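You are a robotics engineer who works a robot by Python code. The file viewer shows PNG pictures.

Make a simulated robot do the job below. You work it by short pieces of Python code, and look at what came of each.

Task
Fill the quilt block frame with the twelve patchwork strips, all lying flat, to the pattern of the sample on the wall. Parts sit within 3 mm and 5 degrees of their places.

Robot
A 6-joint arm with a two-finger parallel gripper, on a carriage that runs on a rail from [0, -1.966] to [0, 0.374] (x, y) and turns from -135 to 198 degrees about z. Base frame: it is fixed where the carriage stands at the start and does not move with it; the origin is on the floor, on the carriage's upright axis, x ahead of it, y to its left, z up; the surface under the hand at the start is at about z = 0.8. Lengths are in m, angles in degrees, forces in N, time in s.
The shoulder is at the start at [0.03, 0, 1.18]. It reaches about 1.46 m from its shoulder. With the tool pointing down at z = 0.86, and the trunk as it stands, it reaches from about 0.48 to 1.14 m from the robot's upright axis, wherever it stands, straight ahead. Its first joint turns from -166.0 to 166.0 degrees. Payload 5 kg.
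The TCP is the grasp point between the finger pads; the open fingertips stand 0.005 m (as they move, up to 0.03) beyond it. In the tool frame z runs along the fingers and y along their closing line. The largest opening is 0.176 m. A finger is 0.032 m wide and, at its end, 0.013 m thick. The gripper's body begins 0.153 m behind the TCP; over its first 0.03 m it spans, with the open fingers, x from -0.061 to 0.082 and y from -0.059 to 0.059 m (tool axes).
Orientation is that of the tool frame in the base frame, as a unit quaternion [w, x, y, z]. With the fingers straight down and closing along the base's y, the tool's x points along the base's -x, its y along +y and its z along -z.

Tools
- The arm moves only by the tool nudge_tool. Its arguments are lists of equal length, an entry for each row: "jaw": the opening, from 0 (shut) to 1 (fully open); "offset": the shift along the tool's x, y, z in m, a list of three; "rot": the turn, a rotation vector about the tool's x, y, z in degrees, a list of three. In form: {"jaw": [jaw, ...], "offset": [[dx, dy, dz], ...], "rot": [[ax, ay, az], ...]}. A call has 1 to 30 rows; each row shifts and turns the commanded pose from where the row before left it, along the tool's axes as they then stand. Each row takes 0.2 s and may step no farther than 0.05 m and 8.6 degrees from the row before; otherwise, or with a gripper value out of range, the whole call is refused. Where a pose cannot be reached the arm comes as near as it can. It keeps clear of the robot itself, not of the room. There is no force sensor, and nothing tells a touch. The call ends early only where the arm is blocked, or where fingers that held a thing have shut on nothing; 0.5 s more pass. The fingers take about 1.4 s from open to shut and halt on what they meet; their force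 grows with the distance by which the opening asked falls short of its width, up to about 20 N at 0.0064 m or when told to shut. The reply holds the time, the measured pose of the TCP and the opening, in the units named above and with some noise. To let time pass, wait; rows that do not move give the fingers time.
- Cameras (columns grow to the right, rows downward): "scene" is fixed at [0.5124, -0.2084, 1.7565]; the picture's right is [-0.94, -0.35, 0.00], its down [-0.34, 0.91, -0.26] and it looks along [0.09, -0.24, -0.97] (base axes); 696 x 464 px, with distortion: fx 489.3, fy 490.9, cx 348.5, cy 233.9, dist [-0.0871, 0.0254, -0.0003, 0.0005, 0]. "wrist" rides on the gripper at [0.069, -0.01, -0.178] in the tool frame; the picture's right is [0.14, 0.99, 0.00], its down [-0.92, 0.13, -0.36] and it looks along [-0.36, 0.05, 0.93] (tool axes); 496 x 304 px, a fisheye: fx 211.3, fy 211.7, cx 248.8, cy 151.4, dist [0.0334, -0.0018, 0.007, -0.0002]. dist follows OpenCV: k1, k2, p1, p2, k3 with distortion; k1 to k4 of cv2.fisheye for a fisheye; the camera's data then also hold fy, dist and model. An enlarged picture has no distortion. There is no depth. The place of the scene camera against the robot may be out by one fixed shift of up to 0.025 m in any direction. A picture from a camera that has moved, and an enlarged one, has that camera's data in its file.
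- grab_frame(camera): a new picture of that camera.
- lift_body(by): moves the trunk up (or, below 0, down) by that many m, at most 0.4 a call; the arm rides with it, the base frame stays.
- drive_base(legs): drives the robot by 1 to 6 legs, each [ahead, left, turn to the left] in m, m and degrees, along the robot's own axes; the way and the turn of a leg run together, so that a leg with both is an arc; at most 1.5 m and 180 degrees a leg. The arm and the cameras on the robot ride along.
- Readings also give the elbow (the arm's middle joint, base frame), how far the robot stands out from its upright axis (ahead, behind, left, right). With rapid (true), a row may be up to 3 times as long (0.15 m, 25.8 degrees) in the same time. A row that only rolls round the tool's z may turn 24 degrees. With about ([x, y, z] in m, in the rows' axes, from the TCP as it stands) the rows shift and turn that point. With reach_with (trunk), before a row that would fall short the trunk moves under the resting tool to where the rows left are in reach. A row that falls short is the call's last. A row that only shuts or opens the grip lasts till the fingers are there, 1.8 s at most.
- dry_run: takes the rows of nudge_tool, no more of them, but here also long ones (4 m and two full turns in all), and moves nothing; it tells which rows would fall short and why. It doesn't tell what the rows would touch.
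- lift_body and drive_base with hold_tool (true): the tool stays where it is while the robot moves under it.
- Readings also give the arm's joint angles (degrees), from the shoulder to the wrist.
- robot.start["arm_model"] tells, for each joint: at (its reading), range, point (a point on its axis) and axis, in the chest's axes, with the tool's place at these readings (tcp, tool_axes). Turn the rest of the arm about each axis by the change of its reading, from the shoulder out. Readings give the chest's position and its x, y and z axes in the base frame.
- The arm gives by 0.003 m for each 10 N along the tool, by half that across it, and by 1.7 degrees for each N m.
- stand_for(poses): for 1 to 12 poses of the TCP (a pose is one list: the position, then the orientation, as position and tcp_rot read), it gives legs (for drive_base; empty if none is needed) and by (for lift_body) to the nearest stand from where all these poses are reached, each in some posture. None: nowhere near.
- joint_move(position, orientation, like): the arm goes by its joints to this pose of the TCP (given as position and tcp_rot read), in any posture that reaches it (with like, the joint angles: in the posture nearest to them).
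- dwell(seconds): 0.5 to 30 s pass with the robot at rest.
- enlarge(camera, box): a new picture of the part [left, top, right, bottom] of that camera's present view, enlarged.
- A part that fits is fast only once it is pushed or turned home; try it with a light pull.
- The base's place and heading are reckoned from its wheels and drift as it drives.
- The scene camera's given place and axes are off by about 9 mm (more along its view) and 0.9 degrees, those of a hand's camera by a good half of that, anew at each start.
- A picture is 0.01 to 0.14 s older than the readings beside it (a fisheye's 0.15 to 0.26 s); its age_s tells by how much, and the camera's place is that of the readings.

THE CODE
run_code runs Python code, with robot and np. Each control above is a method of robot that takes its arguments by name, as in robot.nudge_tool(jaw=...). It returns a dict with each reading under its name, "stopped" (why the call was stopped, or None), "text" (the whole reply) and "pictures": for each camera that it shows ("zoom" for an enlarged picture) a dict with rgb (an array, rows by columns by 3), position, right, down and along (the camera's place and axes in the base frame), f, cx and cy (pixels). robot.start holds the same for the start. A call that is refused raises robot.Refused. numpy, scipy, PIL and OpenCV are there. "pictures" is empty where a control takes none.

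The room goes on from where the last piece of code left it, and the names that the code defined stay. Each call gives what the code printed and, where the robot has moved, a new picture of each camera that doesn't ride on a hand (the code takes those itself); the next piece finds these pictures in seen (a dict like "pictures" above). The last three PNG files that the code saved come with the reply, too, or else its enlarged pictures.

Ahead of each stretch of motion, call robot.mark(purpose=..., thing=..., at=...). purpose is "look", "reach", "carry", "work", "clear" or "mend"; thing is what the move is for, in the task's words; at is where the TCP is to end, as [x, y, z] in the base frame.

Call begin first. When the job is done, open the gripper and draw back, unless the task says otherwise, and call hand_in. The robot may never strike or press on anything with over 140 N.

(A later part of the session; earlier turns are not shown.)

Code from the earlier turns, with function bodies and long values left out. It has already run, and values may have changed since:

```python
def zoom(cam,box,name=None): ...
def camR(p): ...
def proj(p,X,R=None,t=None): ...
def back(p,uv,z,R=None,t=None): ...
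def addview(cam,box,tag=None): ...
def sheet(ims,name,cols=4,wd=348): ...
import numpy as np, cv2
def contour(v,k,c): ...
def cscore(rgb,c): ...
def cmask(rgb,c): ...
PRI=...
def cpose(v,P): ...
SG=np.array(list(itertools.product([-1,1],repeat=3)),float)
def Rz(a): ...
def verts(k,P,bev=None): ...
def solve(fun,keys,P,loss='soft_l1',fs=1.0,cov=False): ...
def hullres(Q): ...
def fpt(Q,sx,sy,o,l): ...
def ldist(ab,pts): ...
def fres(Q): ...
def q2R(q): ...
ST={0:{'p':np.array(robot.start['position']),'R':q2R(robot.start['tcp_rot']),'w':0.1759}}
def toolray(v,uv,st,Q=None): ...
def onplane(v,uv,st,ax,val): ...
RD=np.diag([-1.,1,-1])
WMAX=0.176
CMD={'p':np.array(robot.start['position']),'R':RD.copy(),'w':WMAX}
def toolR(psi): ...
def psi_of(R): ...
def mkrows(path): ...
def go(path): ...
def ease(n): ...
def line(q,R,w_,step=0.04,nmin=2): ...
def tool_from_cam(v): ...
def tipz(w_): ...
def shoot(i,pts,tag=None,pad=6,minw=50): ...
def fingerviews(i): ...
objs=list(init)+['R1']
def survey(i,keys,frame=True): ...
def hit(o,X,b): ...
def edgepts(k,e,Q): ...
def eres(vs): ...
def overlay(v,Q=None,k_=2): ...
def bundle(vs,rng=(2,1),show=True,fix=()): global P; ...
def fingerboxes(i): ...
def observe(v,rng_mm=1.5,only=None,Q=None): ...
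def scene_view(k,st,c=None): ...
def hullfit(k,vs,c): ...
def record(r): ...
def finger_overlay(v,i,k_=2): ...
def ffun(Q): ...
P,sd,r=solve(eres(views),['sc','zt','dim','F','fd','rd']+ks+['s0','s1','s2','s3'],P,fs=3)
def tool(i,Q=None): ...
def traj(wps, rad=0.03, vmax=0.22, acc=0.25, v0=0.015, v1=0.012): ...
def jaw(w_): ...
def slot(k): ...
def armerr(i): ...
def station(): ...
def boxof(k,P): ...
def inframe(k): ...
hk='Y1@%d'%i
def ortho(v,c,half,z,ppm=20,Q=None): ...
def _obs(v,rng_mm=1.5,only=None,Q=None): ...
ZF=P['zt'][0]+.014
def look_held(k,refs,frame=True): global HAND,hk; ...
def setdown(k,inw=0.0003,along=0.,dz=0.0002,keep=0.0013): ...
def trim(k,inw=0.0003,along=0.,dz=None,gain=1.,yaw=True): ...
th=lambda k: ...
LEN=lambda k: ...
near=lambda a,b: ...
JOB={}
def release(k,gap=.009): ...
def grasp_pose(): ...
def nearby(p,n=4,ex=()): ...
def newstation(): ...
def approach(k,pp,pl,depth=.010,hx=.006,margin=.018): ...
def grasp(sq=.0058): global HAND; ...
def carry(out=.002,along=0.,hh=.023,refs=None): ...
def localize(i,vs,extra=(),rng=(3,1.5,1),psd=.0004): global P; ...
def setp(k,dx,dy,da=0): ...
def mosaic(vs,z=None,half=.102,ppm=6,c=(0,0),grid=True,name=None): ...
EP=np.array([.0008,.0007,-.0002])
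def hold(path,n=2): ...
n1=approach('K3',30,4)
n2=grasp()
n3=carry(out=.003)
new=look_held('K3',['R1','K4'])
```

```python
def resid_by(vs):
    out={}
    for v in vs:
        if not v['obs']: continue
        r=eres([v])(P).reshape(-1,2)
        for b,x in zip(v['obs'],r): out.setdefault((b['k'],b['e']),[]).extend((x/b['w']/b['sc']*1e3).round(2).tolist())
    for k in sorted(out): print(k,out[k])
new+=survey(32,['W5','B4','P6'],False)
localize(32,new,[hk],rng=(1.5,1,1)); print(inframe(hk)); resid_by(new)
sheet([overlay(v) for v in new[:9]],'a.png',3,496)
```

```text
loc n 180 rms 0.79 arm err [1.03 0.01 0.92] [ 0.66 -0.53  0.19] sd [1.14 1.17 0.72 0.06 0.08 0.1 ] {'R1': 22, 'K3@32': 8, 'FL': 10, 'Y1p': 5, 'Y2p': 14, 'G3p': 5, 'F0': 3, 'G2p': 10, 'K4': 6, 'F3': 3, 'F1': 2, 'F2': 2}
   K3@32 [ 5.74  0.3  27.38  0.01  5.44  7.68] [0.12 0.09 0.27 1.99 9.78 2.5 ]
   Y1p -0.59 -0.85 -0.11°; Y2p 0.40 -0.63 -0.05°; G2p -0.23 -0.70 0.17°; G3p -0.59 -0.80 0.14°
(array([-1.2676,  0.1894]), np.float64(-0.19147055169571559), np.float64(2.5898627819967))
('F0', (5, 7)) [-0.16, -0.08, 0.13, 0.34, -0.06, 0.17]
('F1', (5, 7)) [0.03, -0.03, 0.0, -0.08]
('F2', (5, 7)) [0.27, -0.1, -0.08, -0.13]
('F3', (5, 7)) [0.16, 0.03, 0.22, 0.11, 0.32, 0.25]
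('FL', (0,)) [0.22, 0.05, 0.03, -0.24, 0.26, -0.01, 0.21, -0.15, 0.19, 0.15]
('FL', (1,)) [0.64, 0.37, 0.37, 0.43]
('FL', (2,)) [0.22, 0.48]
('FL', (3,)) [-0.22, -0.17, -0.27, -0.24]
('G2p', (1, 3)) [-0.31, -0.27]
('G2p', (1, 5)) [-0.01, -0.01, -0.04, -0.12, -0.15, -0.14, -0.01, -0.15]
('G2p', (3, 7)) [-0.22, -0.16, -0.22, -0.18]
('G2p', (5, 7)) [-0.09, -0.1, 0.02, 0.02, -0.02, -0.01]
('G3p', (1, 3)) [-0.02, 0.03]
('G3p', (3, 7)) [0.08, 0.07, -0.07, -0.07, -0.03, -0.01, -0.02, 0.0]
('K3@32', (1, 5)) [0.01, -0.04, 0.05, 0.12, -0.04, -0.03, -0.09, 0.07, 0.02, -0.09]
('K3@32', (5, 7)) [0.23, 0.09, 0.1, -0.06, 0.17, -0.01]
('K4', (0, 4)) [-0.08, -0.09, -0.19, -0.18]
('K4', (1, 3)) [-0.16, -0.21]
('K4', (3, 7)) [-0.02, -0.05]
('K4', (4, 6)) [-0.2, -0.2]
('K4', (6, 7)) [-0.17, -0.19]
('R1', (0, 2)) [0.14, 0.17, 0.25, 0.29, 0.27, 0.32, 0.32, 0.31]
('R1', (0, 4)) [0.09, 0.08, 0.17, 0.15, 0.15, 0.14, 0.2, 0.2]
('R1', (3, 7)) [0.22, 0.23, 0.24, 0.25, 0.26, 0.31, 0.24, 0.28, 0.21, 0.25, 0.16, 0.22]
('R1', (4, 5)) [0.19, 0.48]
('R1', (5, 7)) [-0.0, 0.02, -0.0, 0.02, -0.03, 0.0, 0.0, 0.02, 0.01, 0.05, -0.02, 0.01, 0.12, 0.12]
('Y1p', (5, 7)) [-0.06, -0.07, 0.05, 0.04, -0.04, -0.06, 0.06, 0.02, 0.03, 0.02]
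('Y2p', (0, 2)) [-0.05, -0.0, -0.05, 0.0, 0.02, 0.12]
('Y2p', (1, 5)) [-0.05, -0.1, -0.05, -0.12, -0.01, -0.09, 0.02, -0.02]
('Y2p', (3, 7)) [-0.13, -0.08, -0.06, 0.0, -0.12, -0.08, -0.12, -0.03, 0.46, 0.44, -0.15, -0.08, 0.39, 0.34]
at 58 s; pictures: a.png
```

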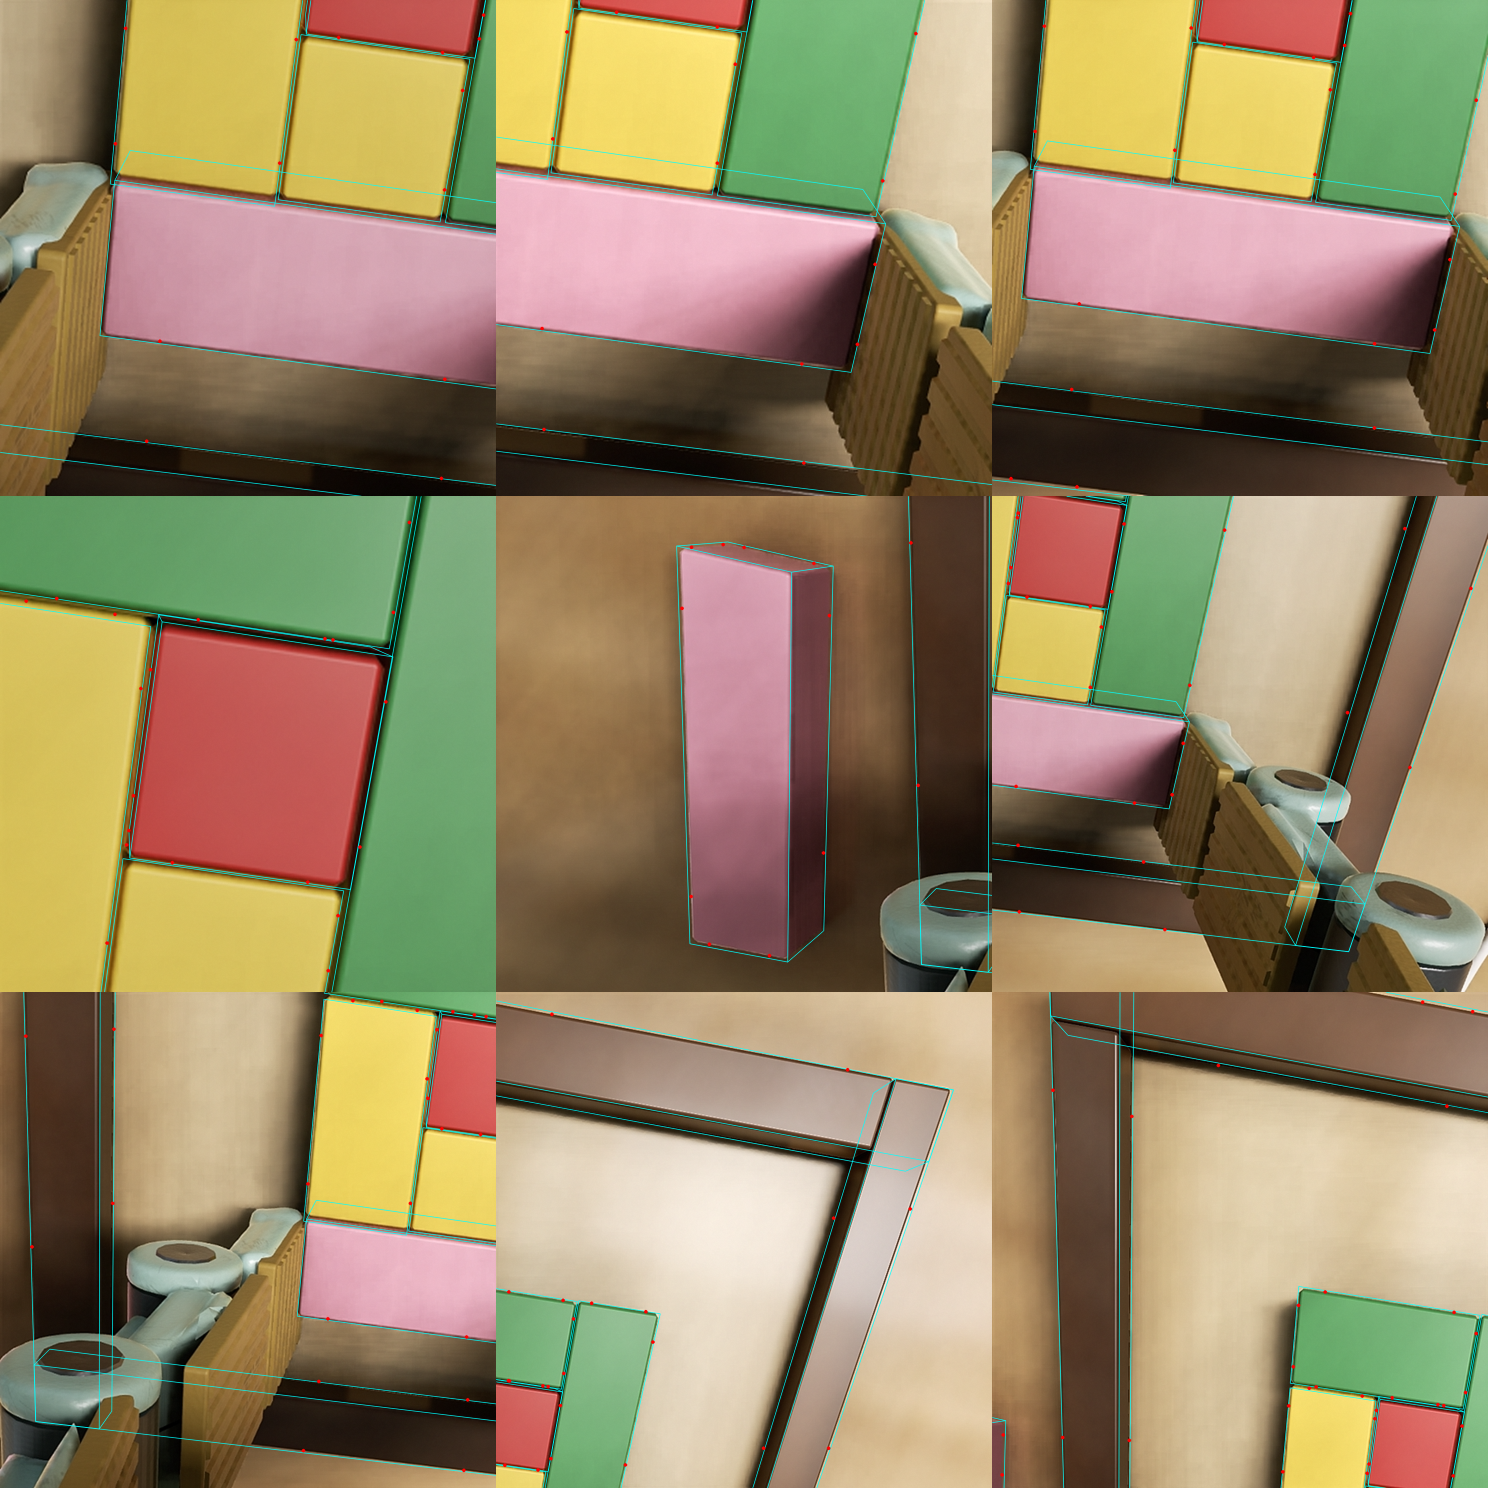

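```python
def observe(v,rng_mm=1.5,only=None,Q=None):
    o=_obs(v,rng_mm,only,Q); out=[]; Q=P if Q is None else Q
    blk=[k for k in v['objs'] if k.endswith('p') or k=='R1' or '@' in k]; B={k:boxof(k,Q) for k in blk+['F0','F1','F2','F3']}
    for b in o:
        k=b['k']
        if k=='FL': continue
        if v['cam']=='scene' and k[0]=='F' and not(k in('F1','F2') and SG[b['e'][0],0]>0): continue
        if k in B:
            c,R,s=B[k]; m=(SG[b['e'][0]]+SG[b['e'][1]])/2
            if '@' in k and m[0]!=0: continue          # ends lie against the pads
            if '@' not in k and m[2]<=0 and len(blk)>2: continue
            X=c+R@(m*(s+[.003,.003,-.002]))
            if any((abs((X-c2)@R2)<s2+[.0009,.0009,0]).all() for k2,(c2,R2,s2) in B.items() if k2!=k and k2[0]!='F'): continue
        out.append(b)
    v['obs']=out; return out
def shoot(i,pts,tag=None,pad=6,minw=50):
    W=ST[i]['W']; uv=proj(W,np.array(pts),*cpose(W,P)); lo=uv.min(0)-pad; hi=uv.max(0)+pad
    c=(lo+hi)/2; h=np.maximum((hi-lo)/2,minw/2); lo=np.maximum(c-h,0); hi=np.minimum(c+h,[495,303])
    if (hi-lo).min()<25 or np.hypot(*((lo+hi)/2-[248,151]))>238: return None
    try: v=addview('wrist',[*lo,*hi],tag)
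    except robot.Refused as e: print('refused',e); return None
    v['st']=i; return v
def localize(i,vs,extra=(),rng=(3,1.5,1),psd=.001,quiet=False):
    global P
    pl=[k for k in vs[0]['objs'] if k.endswith('p')]
    PRI['s%d'%i]=(np.r_[ST[i]['R']@RD@[-.0033,-.003,0],0,0,0],np.r_[[np.radians(.1)]*3,[.001]*3])
    for k in extra: PRI[k]=(P[k]*[1,0,1,1,1,1],np.array([.002,.00005,.0002,.001,.008,.02])) if '@' in k else (P[k].copy(),np.array([.003,.003,.05]))
    for k in pl: PRI[k]=(P[k].copy(),np.array([psd,psd,psd*10]))
    for g_ in rng:
        cnt={}
        for v in vs:
            for b in observe(v,g_): cnt[b['k'],b['e']]=cnt.get((b['k'],b['e']),0)+1
        for v in vs:
            for b in v['obs']: b['w']/=np.sqrt(max(1,cnt[b['k'],b['e']]/(3 if b['k'][0]=='F' else 1.5)))
        seenk={k for k,e in cnt}
        P,sd,r=solve(eres(vs),['s%d'%i]+list(extra)+[k for k in pl if k in seenk],P,'cauchy',1.5)
    ep,er=armerr(i)
    print(' loc n',len(r),'rms %.2f'%r.std(),'arm err',(ep*1e3).round(2),er.round(2),'sd',sd['s%d'%i].round(2),{k:sum(a==k for a,e in cnt) for k in sorted(seenk)})
    for k in extra: print('  ',k,(P[k]*1e3).round(2),sd[k].round(2))
    print('   '+'; '.join('%s %.2f %.2f %.2f°'%(k,*inframe(k)[0],inframe(k)[1]) for k in pl if k in seenk))
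P[hk]=P['K3@31'].copy(); new+=survey(32,['W5','B4','P6'],False)
localize(32,new,[hk]); print(inframe(hk)); resid_by(new); HAND=P[hk].copy()
mosaic(new,name='a.png',ppm=6,half=.07);
```

```text
loc n 96 rms 0.45 arm err [1.   0.82 0.73] [ 0.11 -0.47  0.07] sd [0.49 1.16 0.43 0.11 0.08 0.1 ] {'B4': 6, 'F0': 1, 'F1': 1, 'F2': 1, 'F3': 1, 'G2p': 2, 'G3p': 2, 'K3@32': 1, 'K4': 5, 'P6': 2, 'W5': 6, 'Y2p': 1}
   K3@32 [ 5.5   0.   28.05  0.41 10.28  8.27] [0.13 0.05 0.2  1.   8.   4.38]
   Y2p 0.40 0.08 0.00°; G2p -0.06 0.33 0.14°; G3p -0.56 -0.21 0.05°
(array([-1.0442,  0.4568]), np.float64(-0.3443688088299126), np.float64(1.7442017551364664))
('B4', (0, 1)) [-0.17, -0.16]
('B4', (0, 4)) [-0.13, -0.15]
('B4', (1, 3)) [-0.16, -0.1]
('B4', (3, 7)) [-0.12, -0.12]
('B4', (4, 6)) [-0.46, -0.26]
('B4', (6, 7)) [-0.19, -0.31]
('F0', (5, 7)) [-0.2, -0.17, -0.04, 0.07, -0.13, -0.01]
('F1', (5, 7)) [-0.04, 0.02, 0.06, 0.17]
('F2', (5, 7)) [-0.05, -0.02, -0.01, -0.0]
('F3', (5, 7)) [-0.11, -0.15, -0.06, -0.07, -0.07, 0.02, 0.11, 0.12]
('G2p', (1, 3)) [-0.03, -0.0]
('G2p', (3, 7)) [-0.0, 0.0, 0.01, -0.01]
('G3p', (1, 3)) [-0.01, 0.01]
('G3p', (3, 7)) [0.09, 0.06, -0.06, -0.08, -0.0, -0.02, 0.02, 0.03]
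('K3@32', (1, 5)) [0.03, -0.07, 0.04, 0.12, -0.03, -0.04, -0.1, 0.07, 0.04, -0.1]
('K4', (0, 4)) [-0.27, -0.24, -0.33, -0.31]
('K4', (1, 3)) [0.1, 0.11]
('K4', (3, 7)) [0.31, 0.21]
('K4', (4, 6)) [-0.05, -0.03]
('K4', (6, 7)) [0.09, 0.03]
('P6', (0, 1)) [-0.29, -0.29]
('P6', (0, 4)) [-0.11, -0.11]
('W5', (0, 1)) [-0.06, -0.02]
('W5', (0, 4)) [-0.18, -0.17]
('W5', (1, 3)) [-0.0, -0.11]
('W5', (3, 7)) [0.05, 0.03]
('W5', (4, 5)) [-0.13, -0.14]
('W5', (5, 7)) [-0.21, -0.19]
('Y2p', (1, 5)) [-0.0, -0.01, -0.01, -0.02, -0.02, -0.0, 0.02, 0.01]
at 58 s; pictures: a.png
```

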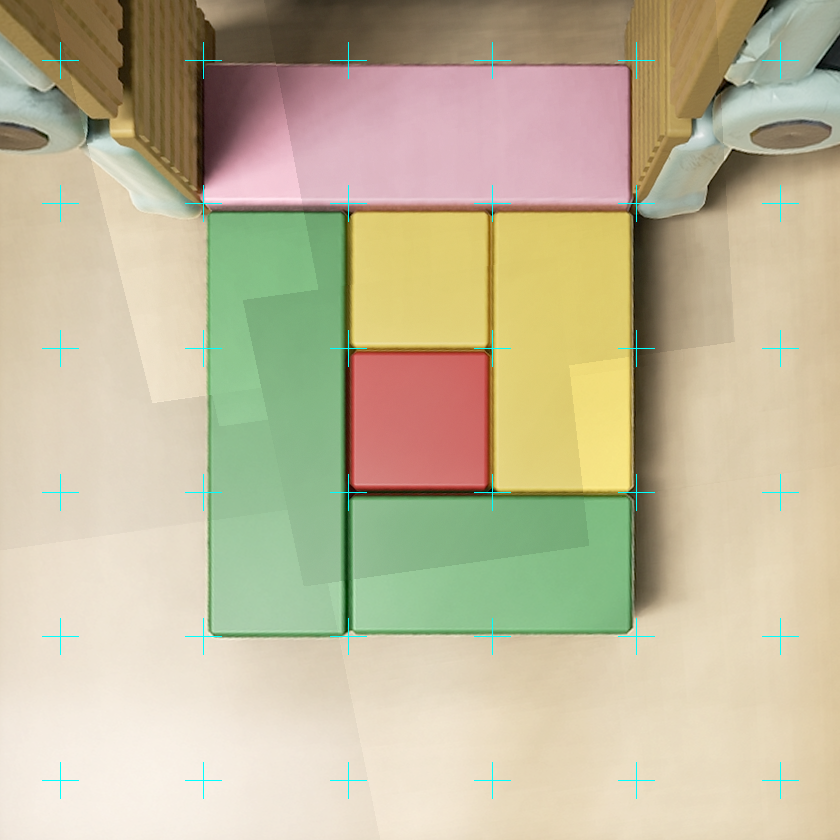

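```python
def release(k,gap=.009,dz=0.,dxy=(0,0)):
    c,R,s=boxof(hk,P); objs.remove(hk); objs.append(k+'p'); P[k+'p']=np.array([c[0],c[1],np.arctan2(R[1,0],R[0,0])])
    e=CMD['p']+Rz(P['F'][2])@[*dxy,dz]; robot.mark(purpose='clear',thing=th(k),at=e.tolist())
    go((line(e,CMD['R'],CMD['w']) if dz or any(dxy) else [])+[(e,CMD['R'],min(LEN(k)+gap,WMAX))])
def refs(): return ['R1']+nearby(CMD['p'],3,('R1',))
def carry(out=.002,along=0.,hh=.023):
    k=JOB['k']; xy,a,o=slot(k); ps=JOB['pl']+np.degrees(HAND[5])-.1; ax=np.array([np.cos(np.radians(a)),np.sin(np.radians(a))])
    t=np.r_[xy+o*out+ax*along,ZF+.009+hh]-toolR(ps)@HAND[:3]-EP; c=CMD['p']; zc=t[2]-hh+.043
    robot.mark(purpose='carry',thing=th(k),at=(np.r_[xy,ZF+.009]-toolR(ps)@HAND[:3]).tolist())
    path=hold(traj([[c[0],c[1],zc],[t[0],t[1],zc,ps],[*t]],rad=.03,v1=.015)); print(len(path),'rows'); r=go(path); assert not r['stopped']
    return look_held(k,refs())
EP=np.array([.001,.0005,0])
release('K3',dz=-.0016,dxy=(.0002,-.0003)); setp('Y1',-.6,0); setp('Y2',-.4,.1)
n1=approach('K4',-91,-86); print(JOB)
assert JOB['n']>=4
n2=grasp(); n3=carry(out=.0025)
sheet([overlay(v) for v in n1[:1]+n2[:1]+n3[:3]]+[mosaic(n3,ppm=3)],'a.png',3,496)
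```

```text
st 33 t 59.1 stopped None pos [ 0.5919 -0.2616  0.8472] err mm [-0.31  0.03 -0.46] rot err [ 0.12 -0.11  0.05] w 0.0805 cmd w 0.0804 psi 3.78
19 rows
st 34 t 63.0 stopped None pos [ 0.6069 -0.4105  0.8546] err mm [-1.01 -0.53  0.46] rot err [ 0.08 -0.08 -0.02] w 0.1119 cmd w 0.1134 psi -91.13
 cam-derived tool err mm [ 1.8   0.07 -0.22] rot [-0.   -0.12 -0.09]
 loc n 68 rms 0.61 arm err [ 0.87  1.01 -0.52] [-0.13  0.19 -0.  ] sd [0.95 1.02 1.14 0.29 0.28 0.29] {'B4': 4, 'B5': 1, 'K4': 5, 'P6': 4, 'P7': 3, 'W5': 4}
   K4 [  608.87  -403.49 -3160.97] [0.28 0.24 3.16]
   
 moved [-0.1564 -0.0161  0.1031]
{'k': 'K4', 'pp': -91, 'pl': np.float64(-86.32327702030506), 'depth': 0.01, 'hx': np.float64(0.006), 'i': 34, 'n': 5}
st 35 t 64.2 stopped None pos [ 0.6076 -0.4101  0.8347] err mm [-0.29  0.39  1.54] rot err [ 0.08 -0.08 -0.03] w 0.1119 cmd w 0.1134 psi -91.13
st 36 t 65.3 stopped None pos [ 0.6076 -0.4101  0.8348] err mm [-0.29  0.39  1.64] rot err [ 0.08 -0.08 -0.03] w 0.0957 cmd w 0.0896 psi -91.13
 cam-derived tool err mm [ 0.59 -0.54 -0.72] rot [-0.02 -0.1   0.01]
 loc n 50 rms 0.28 arm err [ 0.54  0.78 -0.21] [-0.19  0.07  0.05] sd [1.37 1.32 1.33 0.31 0.44 0.48] {'B4': 3, 'K4g': 2, 'P6': 2, 'P7': 3, 'W5': 4}
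   K4g [  608.86  -404.09 -3160.41] [3.   0.35 3.41]
   
 HAND [ 5.7168  0.3556 26.7727 -1.0961  3.3135  0.3143]
12 rows
st 37 t 67.8 stopped None pos [ 0.5548 -0.3191  0.8714] err mm [-0.68  1.03  1.47] rot err [ 0.08 -0.08 -0.11] w 0.0957 cmd w 0.0896 psi -86.51
 cam-derived tool err mm [ 1.59 -1.16  1.91] rot [ 0.01 -0.23 -0.06]
 loc n 130 rms 0.29 arm err [0.72 1.43 0.37] [-0.1  -0.03 -0.07] sd [0.46 1.43 0.38 0.14 0.08 0.08] {'B4': 4, 'F0': 1, 'F1': 1, 'F2': 1, 'F3': 1, 'G2p': 2, 'G3p': 2, 'K3p': 3, 'K4@37': 2, 'W5': 4, 'Y2p': 1}
   K4@37 [ 5.73 -0.   26.76 -1.09  4.7   0.41] [0.09 0.05 0.2  1.   7.06 2.28]
   Y2p -0.40 0.54 -0.04°; G2p -0.25 0.48 0.29°; G3p -0.77 -0.12 0.07°; K3p -1.00 0.11 0.15°
 in frame (array([-0.2071, -1.5885]), np.float64(-0.1756207976028037), np.float64(23.374777633767177))
at 68 s; pictures: scene, a.png
```

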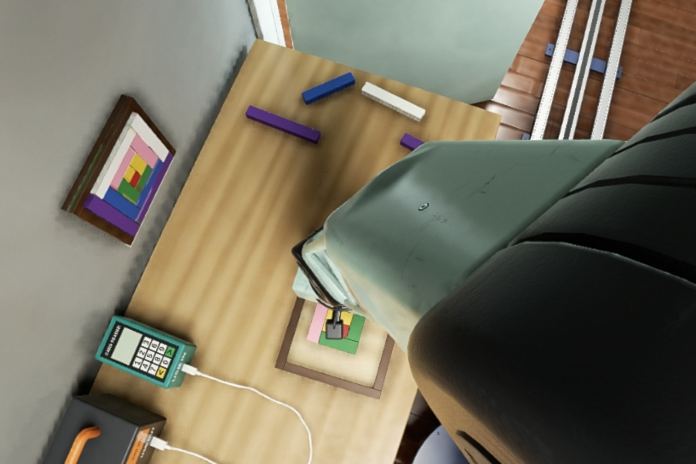

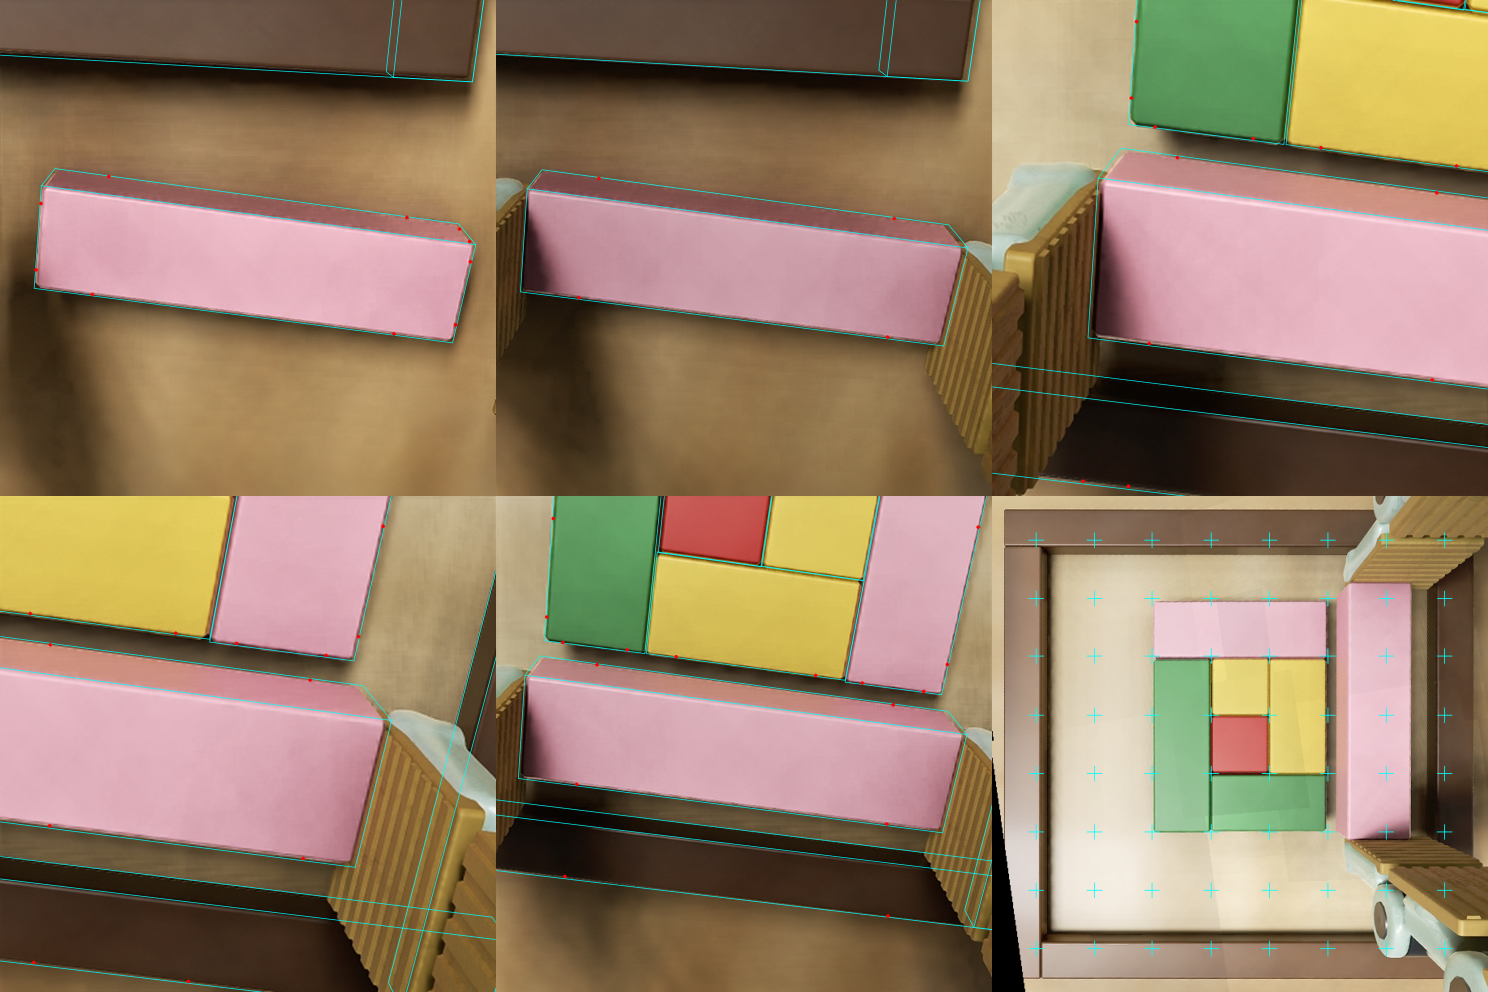

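```python
setdown('K4',inw=.0008,keep=.0022,dz=.0003)
new=look_held('K4',refs())
mosaic(new,name='a.png',ppm=6,half=.075);
```

```text
st 38 t 69.3 stopped None pos [ 0.5562 -0.3171  0.8483] err mm [0.66 0.64 1.44] rot err [ 0.08  0.08 -0.21] w 0.0957 cmd w 0.0896 psi -86.44
 cam-derived tool err mm [ 1.26 -0.96  1.15] rot [ 0.04 -0.17 -0.15]
 loc n 84 rms 0.27 arm err [0.64 1.03 0.78] [-0.16  0.03 -0.14] sd [0.56 1.46 0.48 0.12 0.08 0.08] {'B4': 2, 'F0': 1, 'F1': 1, 'F2': 1, 'F3': 1, 'G2p': 1, 'G3p': 2, 'K3p': 2, 'K4@38': 1, 'W5': 4}
   K4@38 [ 5.8  -0.   26.76 -1.09  4.7  -1.07] [0.13 0.05 0.2  1.   8.   3.37]
   G2p -0.20 0.48 0.23°; G3p -0.73 -0.17 0.09°; K3p -1.05 -0.09 0.11°
 in frame (array([-0.1434,  0.4463]), np.float64(0.011852060265063358), np.float64(0.7029614346682044))
at 69 s; pictures: scene, a.png
```

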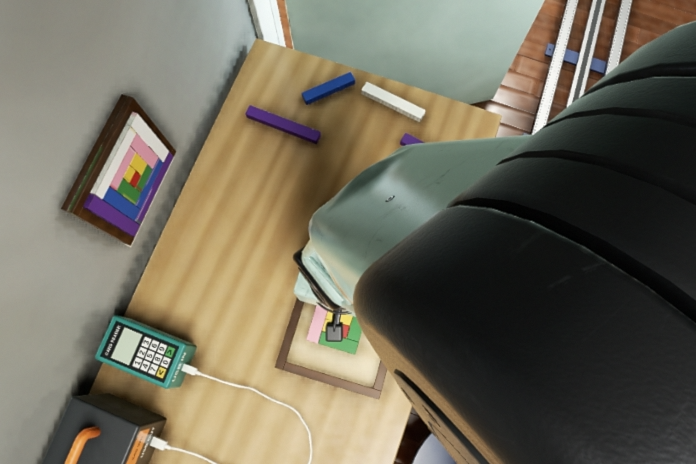

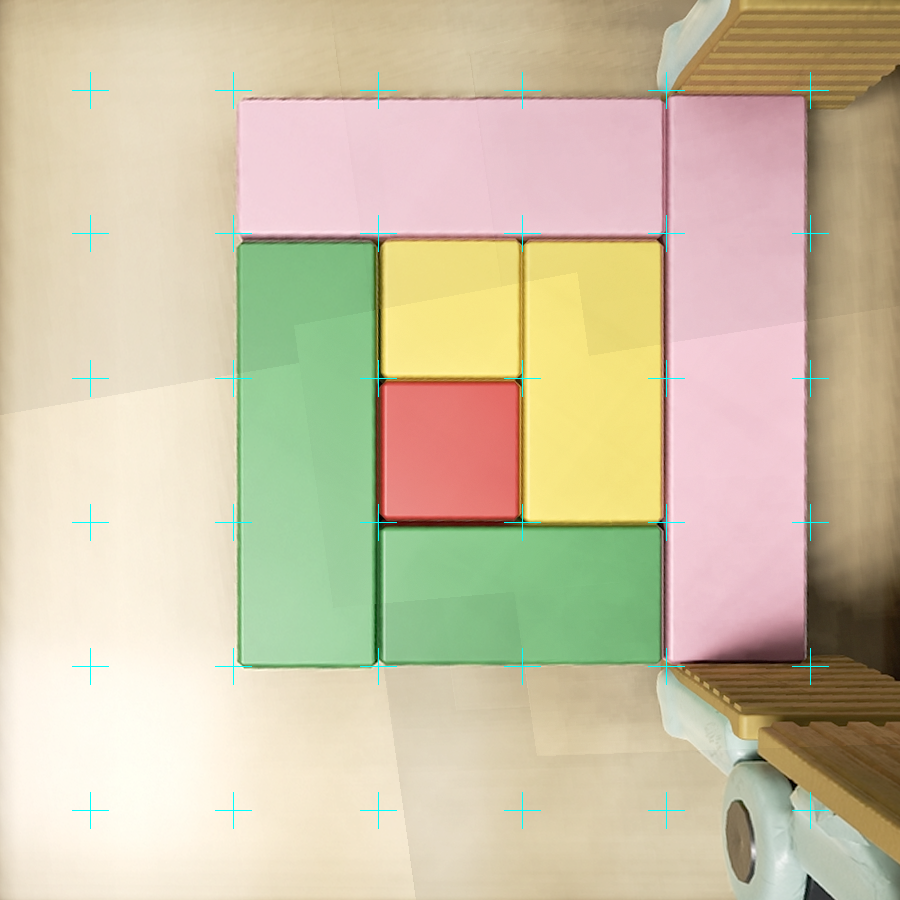

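```python
EP=np.array([.0009,.0007,0])
release('K4')
n1=approach('B4',-109,4); print(JOB)
assert JOB['n']>=4
n2=grasp(); n3=carry(out=.003)
sheet([overlay(v) for v in n1[:1]+n2[:1]+n3[:3]]+[mosaic(n3,ppm=3)],'a.png',3,496)
```

```text
st 39 t 70.4 stopped None pos [ 0.5545 -0.3169  0.8477] err mm [-1.04  0.84  0.84] rot err [0.   0.   0.04] w 0.1048 cmd w 0.1044 psi -86.19
15 rows
st 40 t 73.5 stopped None pos [ 0.4927 -0.5869  0.8549] err mm [0.02 0.43 0.76] rot err [-0.09 -0.07  0.17] w 0.1118 cmd w 0.1134 psi -108.71
 cam-derived tool err mm [ 0.19 -1.82  0.91] rot [-0.15 -0.14 -0.03]
 loc n 94 rms 0.34 arm err [ 0.92  1.57 -0.03] [-0.15  0.27  0.11] sd [0.95 0.52 0.4  0.09 0.1  0.16] {'B4': 6, 'B5': 4, 'P6': 5, 'P7': 6, 'W5': 4, 'W6': 4}
   B4 [ 491.77 -592.4  2814.34] [0.12 0.13 2.81]
   
 moved [ 0.1258 -0.09    2.2718]
{'k': 'B4', 'pp': -109, 'pl': np.float64(3.6767229796949437), 'depth': 0.01, 'hx': np.float64(-0.006), 'i': 40, 'n': 6}
st 41 t 74.7 stopped None pos [ 0.4932 -0.5885  0.8315] err mm [ 0.42 -0.21 -1.17] rot err [-0.09 -0.07  0.15] w 0.1118 cmd w 0.1134 psi -108.71
st 42 t 75.6 stopped None pos [ 0.4931 -0.5884  0.8318] err mm [ 0.32 -0.11 -0.87] rot err [-0.09 -0.07  0.15] w 0.0957 cmd w 0.0896 psi -108.71
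 cam-derived tool err mm [ 1.66 -0.45  0.26] rot [-0.13 -0.09  0.22]
 loc n 84 rms 0.44 arm err [ 1.48  1.32 -0.49] [-0.32  0.24  0.11] sd [0.83 0.66 0.48 0.1  0.09 0.14] {'B4g': 4, 'B5': 4, 'F3': 1, 'P6': 4, 'P7': 4, 'W5': 4, 'W6': 4}
   B4g [ 492.07 -592.43 2817.75] [0.15 0.14 2.96]
   
 HAND [-5.7051 -0.255  26.0577 -2.1128  6.6543 -3.5265]
22 rows
st 43 t 80.1 stopped None pos [ 0.4851 -0.2813  0.8698] err mm [ 0.91 -0.72  0.58] rot err [ 0.12 -0.11  0.29] w 0.0957 cmd w 0.0896 psi 3.67
 cam-derived tool err mm [ 0.44  0.19 -0.27] rot [ 0.26 -0.23  0.28]
 loc n 126 rms 0.31 arm err [ 0.6   0.24 -1.41] [ 0.01 -0.4   0.26] sd [0.44 0.51 0.37 0.08 0.13 0.11] {'B4@43': 2, 'B5': 4, 'F0': 1, 'F1': 1, 'F2': 1, 'F3': 1, 'G3p': 1, 'K3p': 2, 'K4p': 2, 'P6': 6, 'P7': 4, 'W5': 6, 'W6': 4}
   B4@43 [-5.54  0.   26.11 -2.11  1.72 -1.75] [0.1  0.05 0.2  1.   7.35 2.52]
   G3p -0.73 -0.14 0.19°; K3p -1.11 0.07 0.07°; K4p -0.56 0.31 0.10°
 in frame (array([-3.3121, -0.418 ]), np.float64(0.05659122964256369), np.float64(21.57228640855237))
at 80 s; pictures: scene, a.png
```

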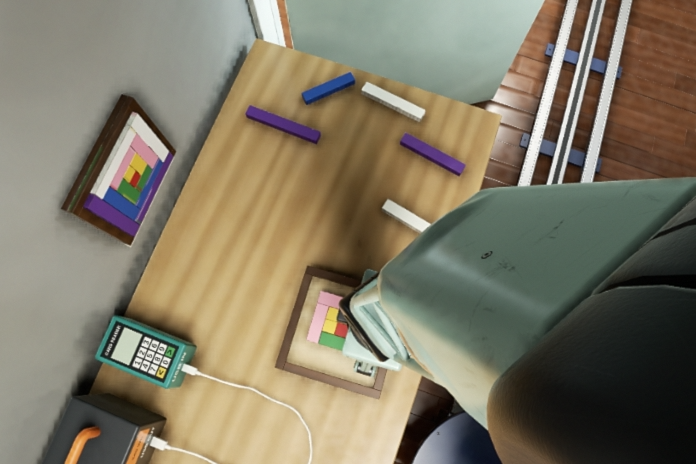

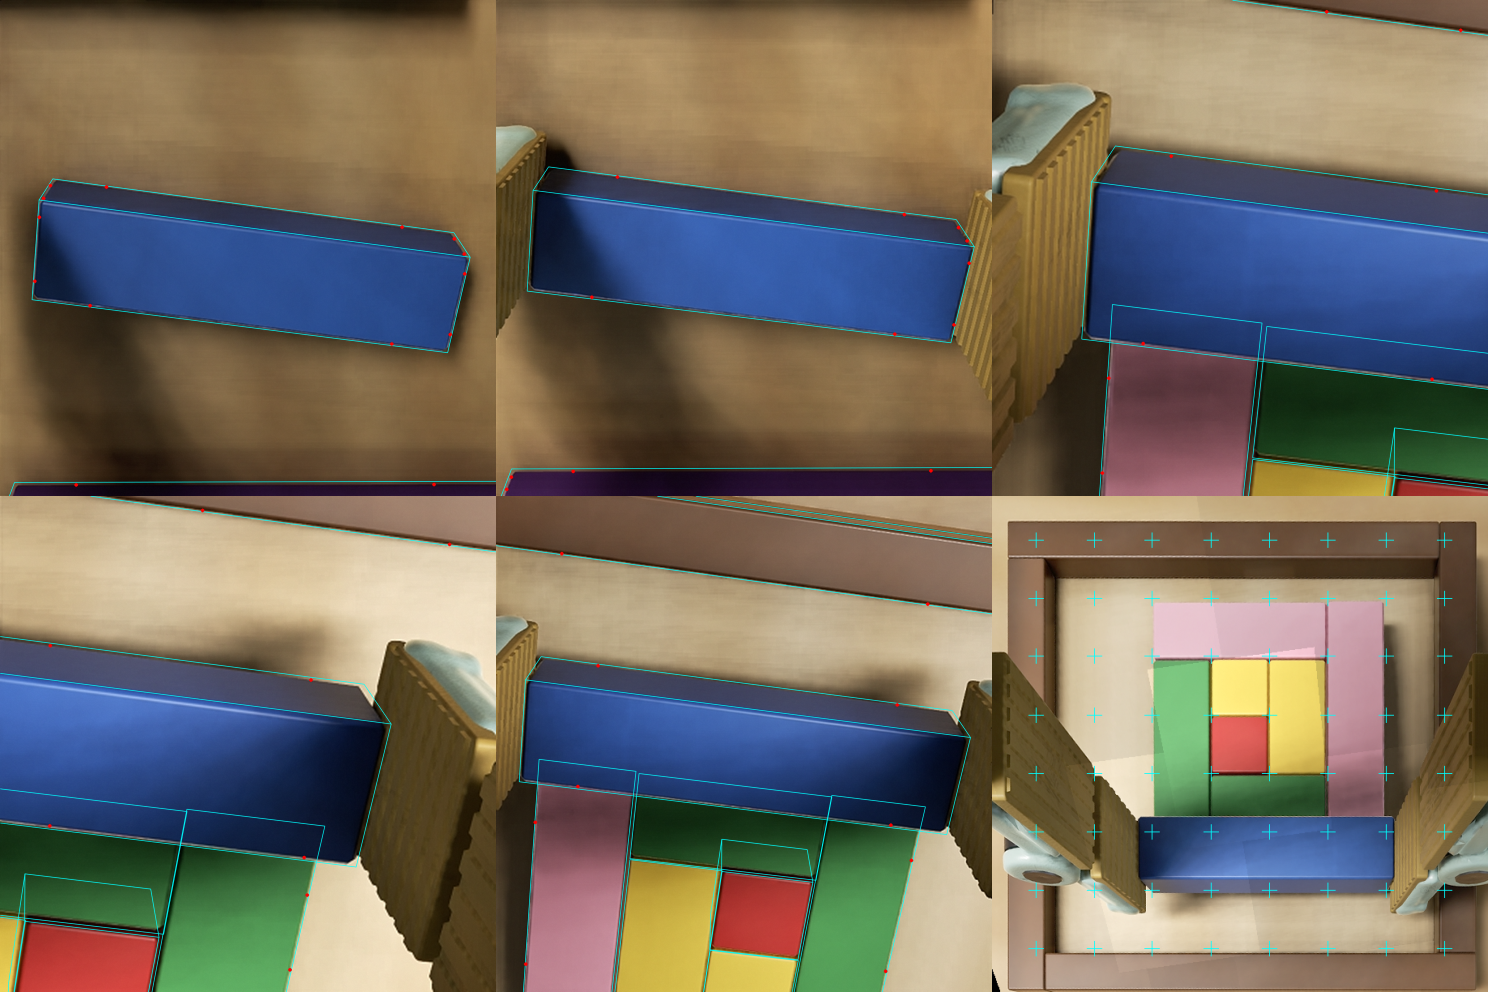

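```python
setdown('B4',inw=.0006,keep=.003,dz=-.0002)
new=look_held('B4',refs())
mosaic(new,name='a.png',ppm=6,half=.075);
```

```text
st 44 t 81.6 stopped None pos [ 0.4874 -0.2793  0.8475] err mm [-0.67  0.62  0.06] rot err [ 0.   -0.11  0.23] w 0.0957 cmd w 0.0896 psi 3.55
 cam-derived tool err mm [0.65 1.93 0.49] rot [ 0.17 -0.16  0.23]
 loc n 104 rms 0.31 arm err [0.54 0.49 0.55] [ 0.01 -0.33  0.32] sd [0.44 0.61 0.46 0.07 0.12 0.11] {'B4@44': 1, 'B5': 3, 'F0': 1, 'F1': 1, 'F2': 1, 'F3': 1, 'G3p': 1, 'K3p': 2, 'K4p': 2, 'P6': 6, 'P7': 4, 'W5': 6, 'W6': 1}
   B4@44 [-5.63  0.   26.11 -2.11  1.72 -1.04] [0.13 0.05 0.2  1.   8.   3.5 ]
   G3p -0.73 -0.26 0.13°; K3p -0.34 -0.08 -0.25°; K4p 0.25 0.18 0.08°
 in frame (array([0.6154, 0.254 ]), np.float64(0.018900195522732588), np.float64(1.757360696922795))
at 82 s; pictures: scene, a.png
```

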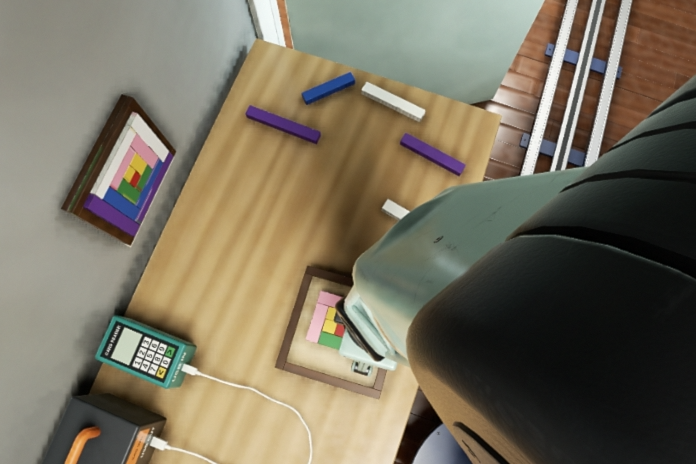

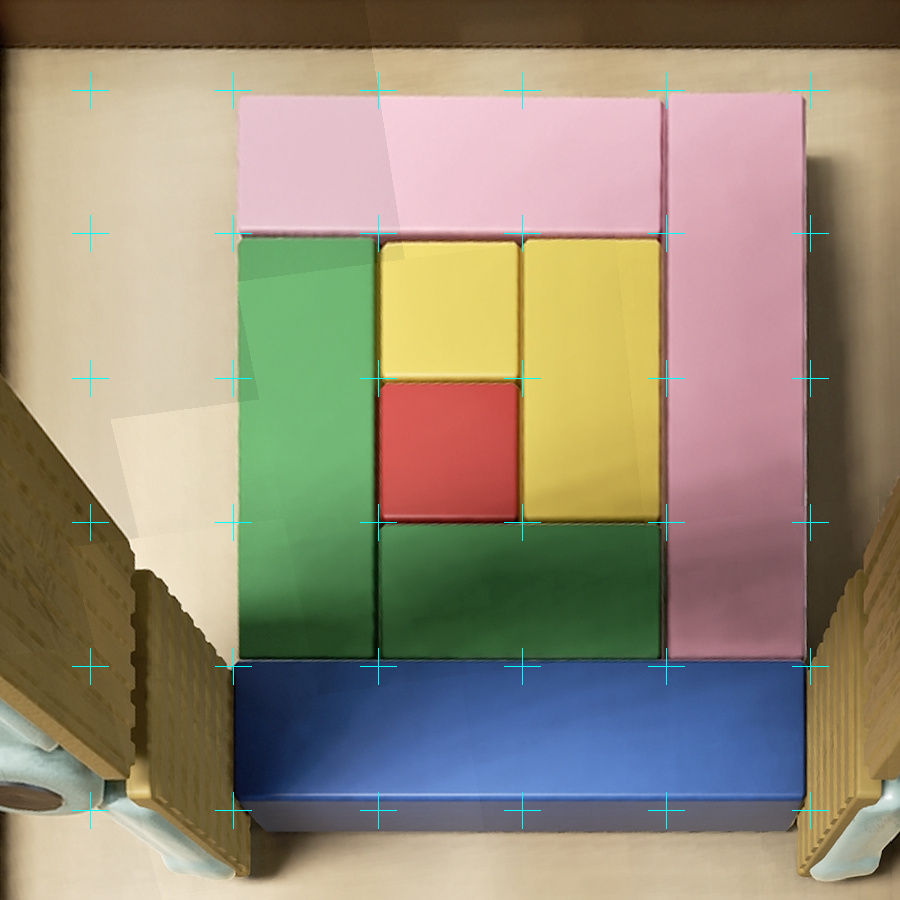

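```python
release('B4',dz=-.0016); setp('G3',.2,-.3); setp('G2',.5,.4); setp('Y2',.2,.4)
n1=approach('B5',-44,-86,margin=.016); print(JOB)
assert JOB['n']>=4
g,ps=grasp_pose(); print('W6 corners in tool',((verts('W6',P,0)-g)@toolR(ps)*1e3)[::2].round(1))
sheet([overlay(v) for v in n1[:3]],'a.png',3,496)
```

```text
st 45 t 82.5 stopped None pos [ 0.4891 -0.2808  0.8468] err mm [ 1.03 -0.88  0.96] rot err [ 0.12 -0.11  0.23] w 0.1051 cmd w 0.1044 psi 3.55
21 rows
st 46 t 86.8 stopped None pos [ 0.7418 -0.7356  0.8512] err mm [-0.92  1.63  1.09] rot err [ 0.    0.   -0.11] w 0.1357 cmd w 0.1354 psi -43.94
 cam-derived tool err mm [ 0.39  2.55 -0.75] rot [ 0.21 -0.01  0.11]
 loc n 36 rms 0.22 arm err [-0.65  2.2  -0.17] [-0.06  0.   -0.04] sd [1.69 1.3  0.82 0.15 0.16 0.2 ] {'B5': 5, 'P7': 4, 'W6': 4}
   B5 [  747.68  -740.54 -2335.84] [0.19 0.17 2.91]
   
 moved [-0.2659  0.1396 -0.0097]
{'k': 'B5', 'pp': -44, 'pl': np.float64(-86.32327702030506), 'depth': 0.01, 'hx': np.float64(-0.006), 'i': 46, 'n': 5}
W6 corners in tool [[  33.6  -60.4   31. ]
 [  20.3  -79.6   31. ]
 [ 151.3 -142.4   31. ]
 [ 137.9 -161.6   31. ]]
at 87 s; pictures: scene, a.png
```

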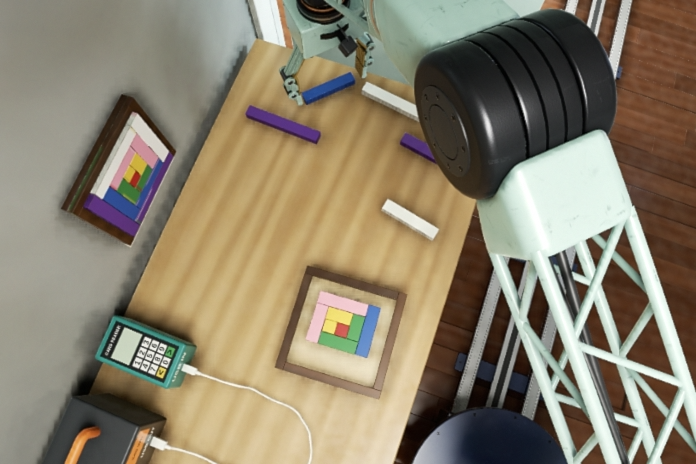

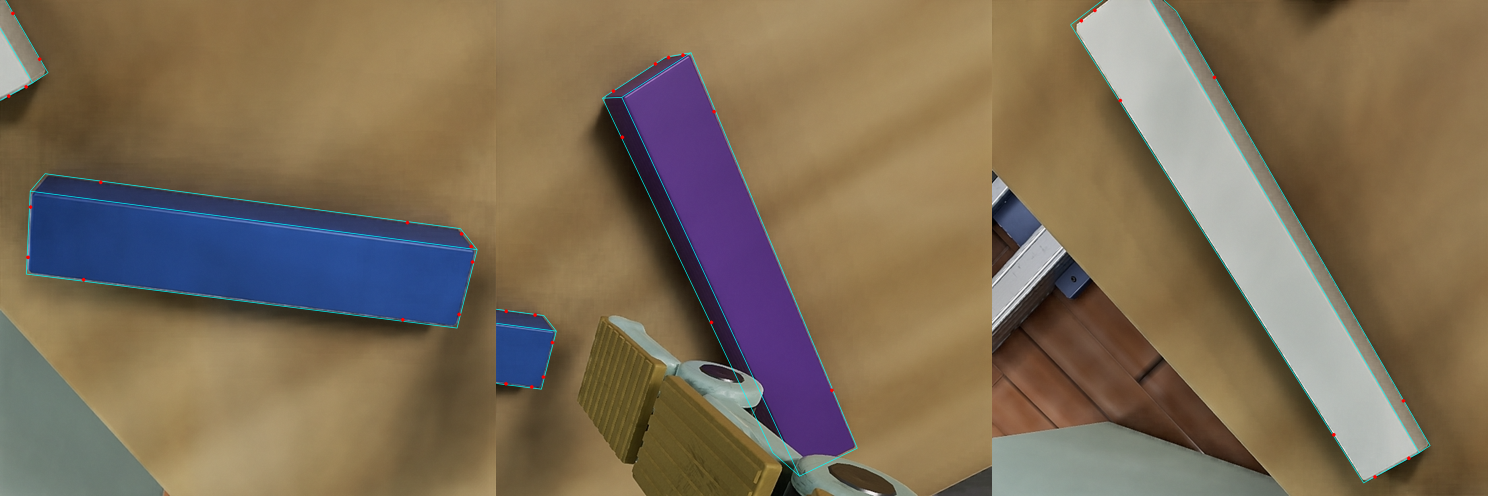

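```python
def scene_frame(name=None,ppm=5):
    vs=[]
    for b in ([283,255,399,331],[283,328,399,404],[265,290,381,366],[305,280,421,356]):
        v=addview('scene',b,'F'); v['st']=max(ST); v['objs']=[o for o in objs if '@' not in o]; vs.append(v)
    mosaic(vs,name=name,ppm=ppm); return vs
sv=scene_frame('b.png',4)
n2=grasp(); n3=carry(out=.003)
sheet([overlay(v) for v in n2[:2]+n3[:3]]+[mosaic(n3,ppm=3)],'a.png',3,496)
```

```text
st 47 t 87.9 stopped None pos [ 0.7444 -0.7389  0.8301] err mm [ 0.39 -0.31  1.31] rot err [ 0.    0.   -0.15] w 0.1353 cmd w 0.1354 psi -43.94
st 48 t 89.1 stopped None pos [ 0.7445 -0.7389  0.83  ] err mm [ 0.49 -0.31  1.21] rot err [ 0.    0.   -0.15] w 0.1195 cmd w 0.1136 psi -43.94
 cam-derived tool err mm [ 1.11  0.29 -0.91] rot [-0.06 -0.04 -0.03]
 loc n 24 rms 0.20 arm err [1.28 2.2  0.17] [-0.28 -0.03 -0.08] sd [1.73 1.56 0.98 0.16 0.15 0.3 ] {'B5g': 2, 'P7': 4, 'W6': 3}
   B5g [  747.75  -740.6  -2335.43] [2.08 2.17 3.11]
   
 HAND [-4.609  -1.2679 22.8174 -3.1336  3.8417 -1.1647]
22 rows
st 49 t 93.6 stopped None pos [ 0.5367 -0.21    0.8667] err mm [ 0.24 -0.49  0.73] rot err [0.   0.   0.22] w 0.1195 cmd w 0.1136 psi -86.27
 cam-derived tool err mm [-0.02 -2.18  0.58] rot [-0.02 -0.1   0.07]
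 loc n 70 rms 0.25 arm err [0.08 0.25 0.26] [-0.14  0.08  0.12] sd [0.88 1.39 0.71 0.15 0.08 0.15] {'B4p': 2, 'B5@49': 2, 'F0': 1, 'F1': 1, 'F2': 1, 'F3': 1, 'K3p': 1, 'K4p': 2, 'W5': 2}
   B5@49 [-4.62  0.   22.85 -3.13  0.8  -1.82] [0.1  0.05 0.2  1.   7.3  1.91]
   K3p -0.07 -0.08 -0.40°; K4p 0.52 0.42 -0.01°; B4p 0.75 0.05 0.05°
 in frame (array([-0.869 ,  2.5456]), np.float64(0.05657062541185809), np.float64(23.238087656783048))
at 94 s; pictures: scene, b.png, a.png
```

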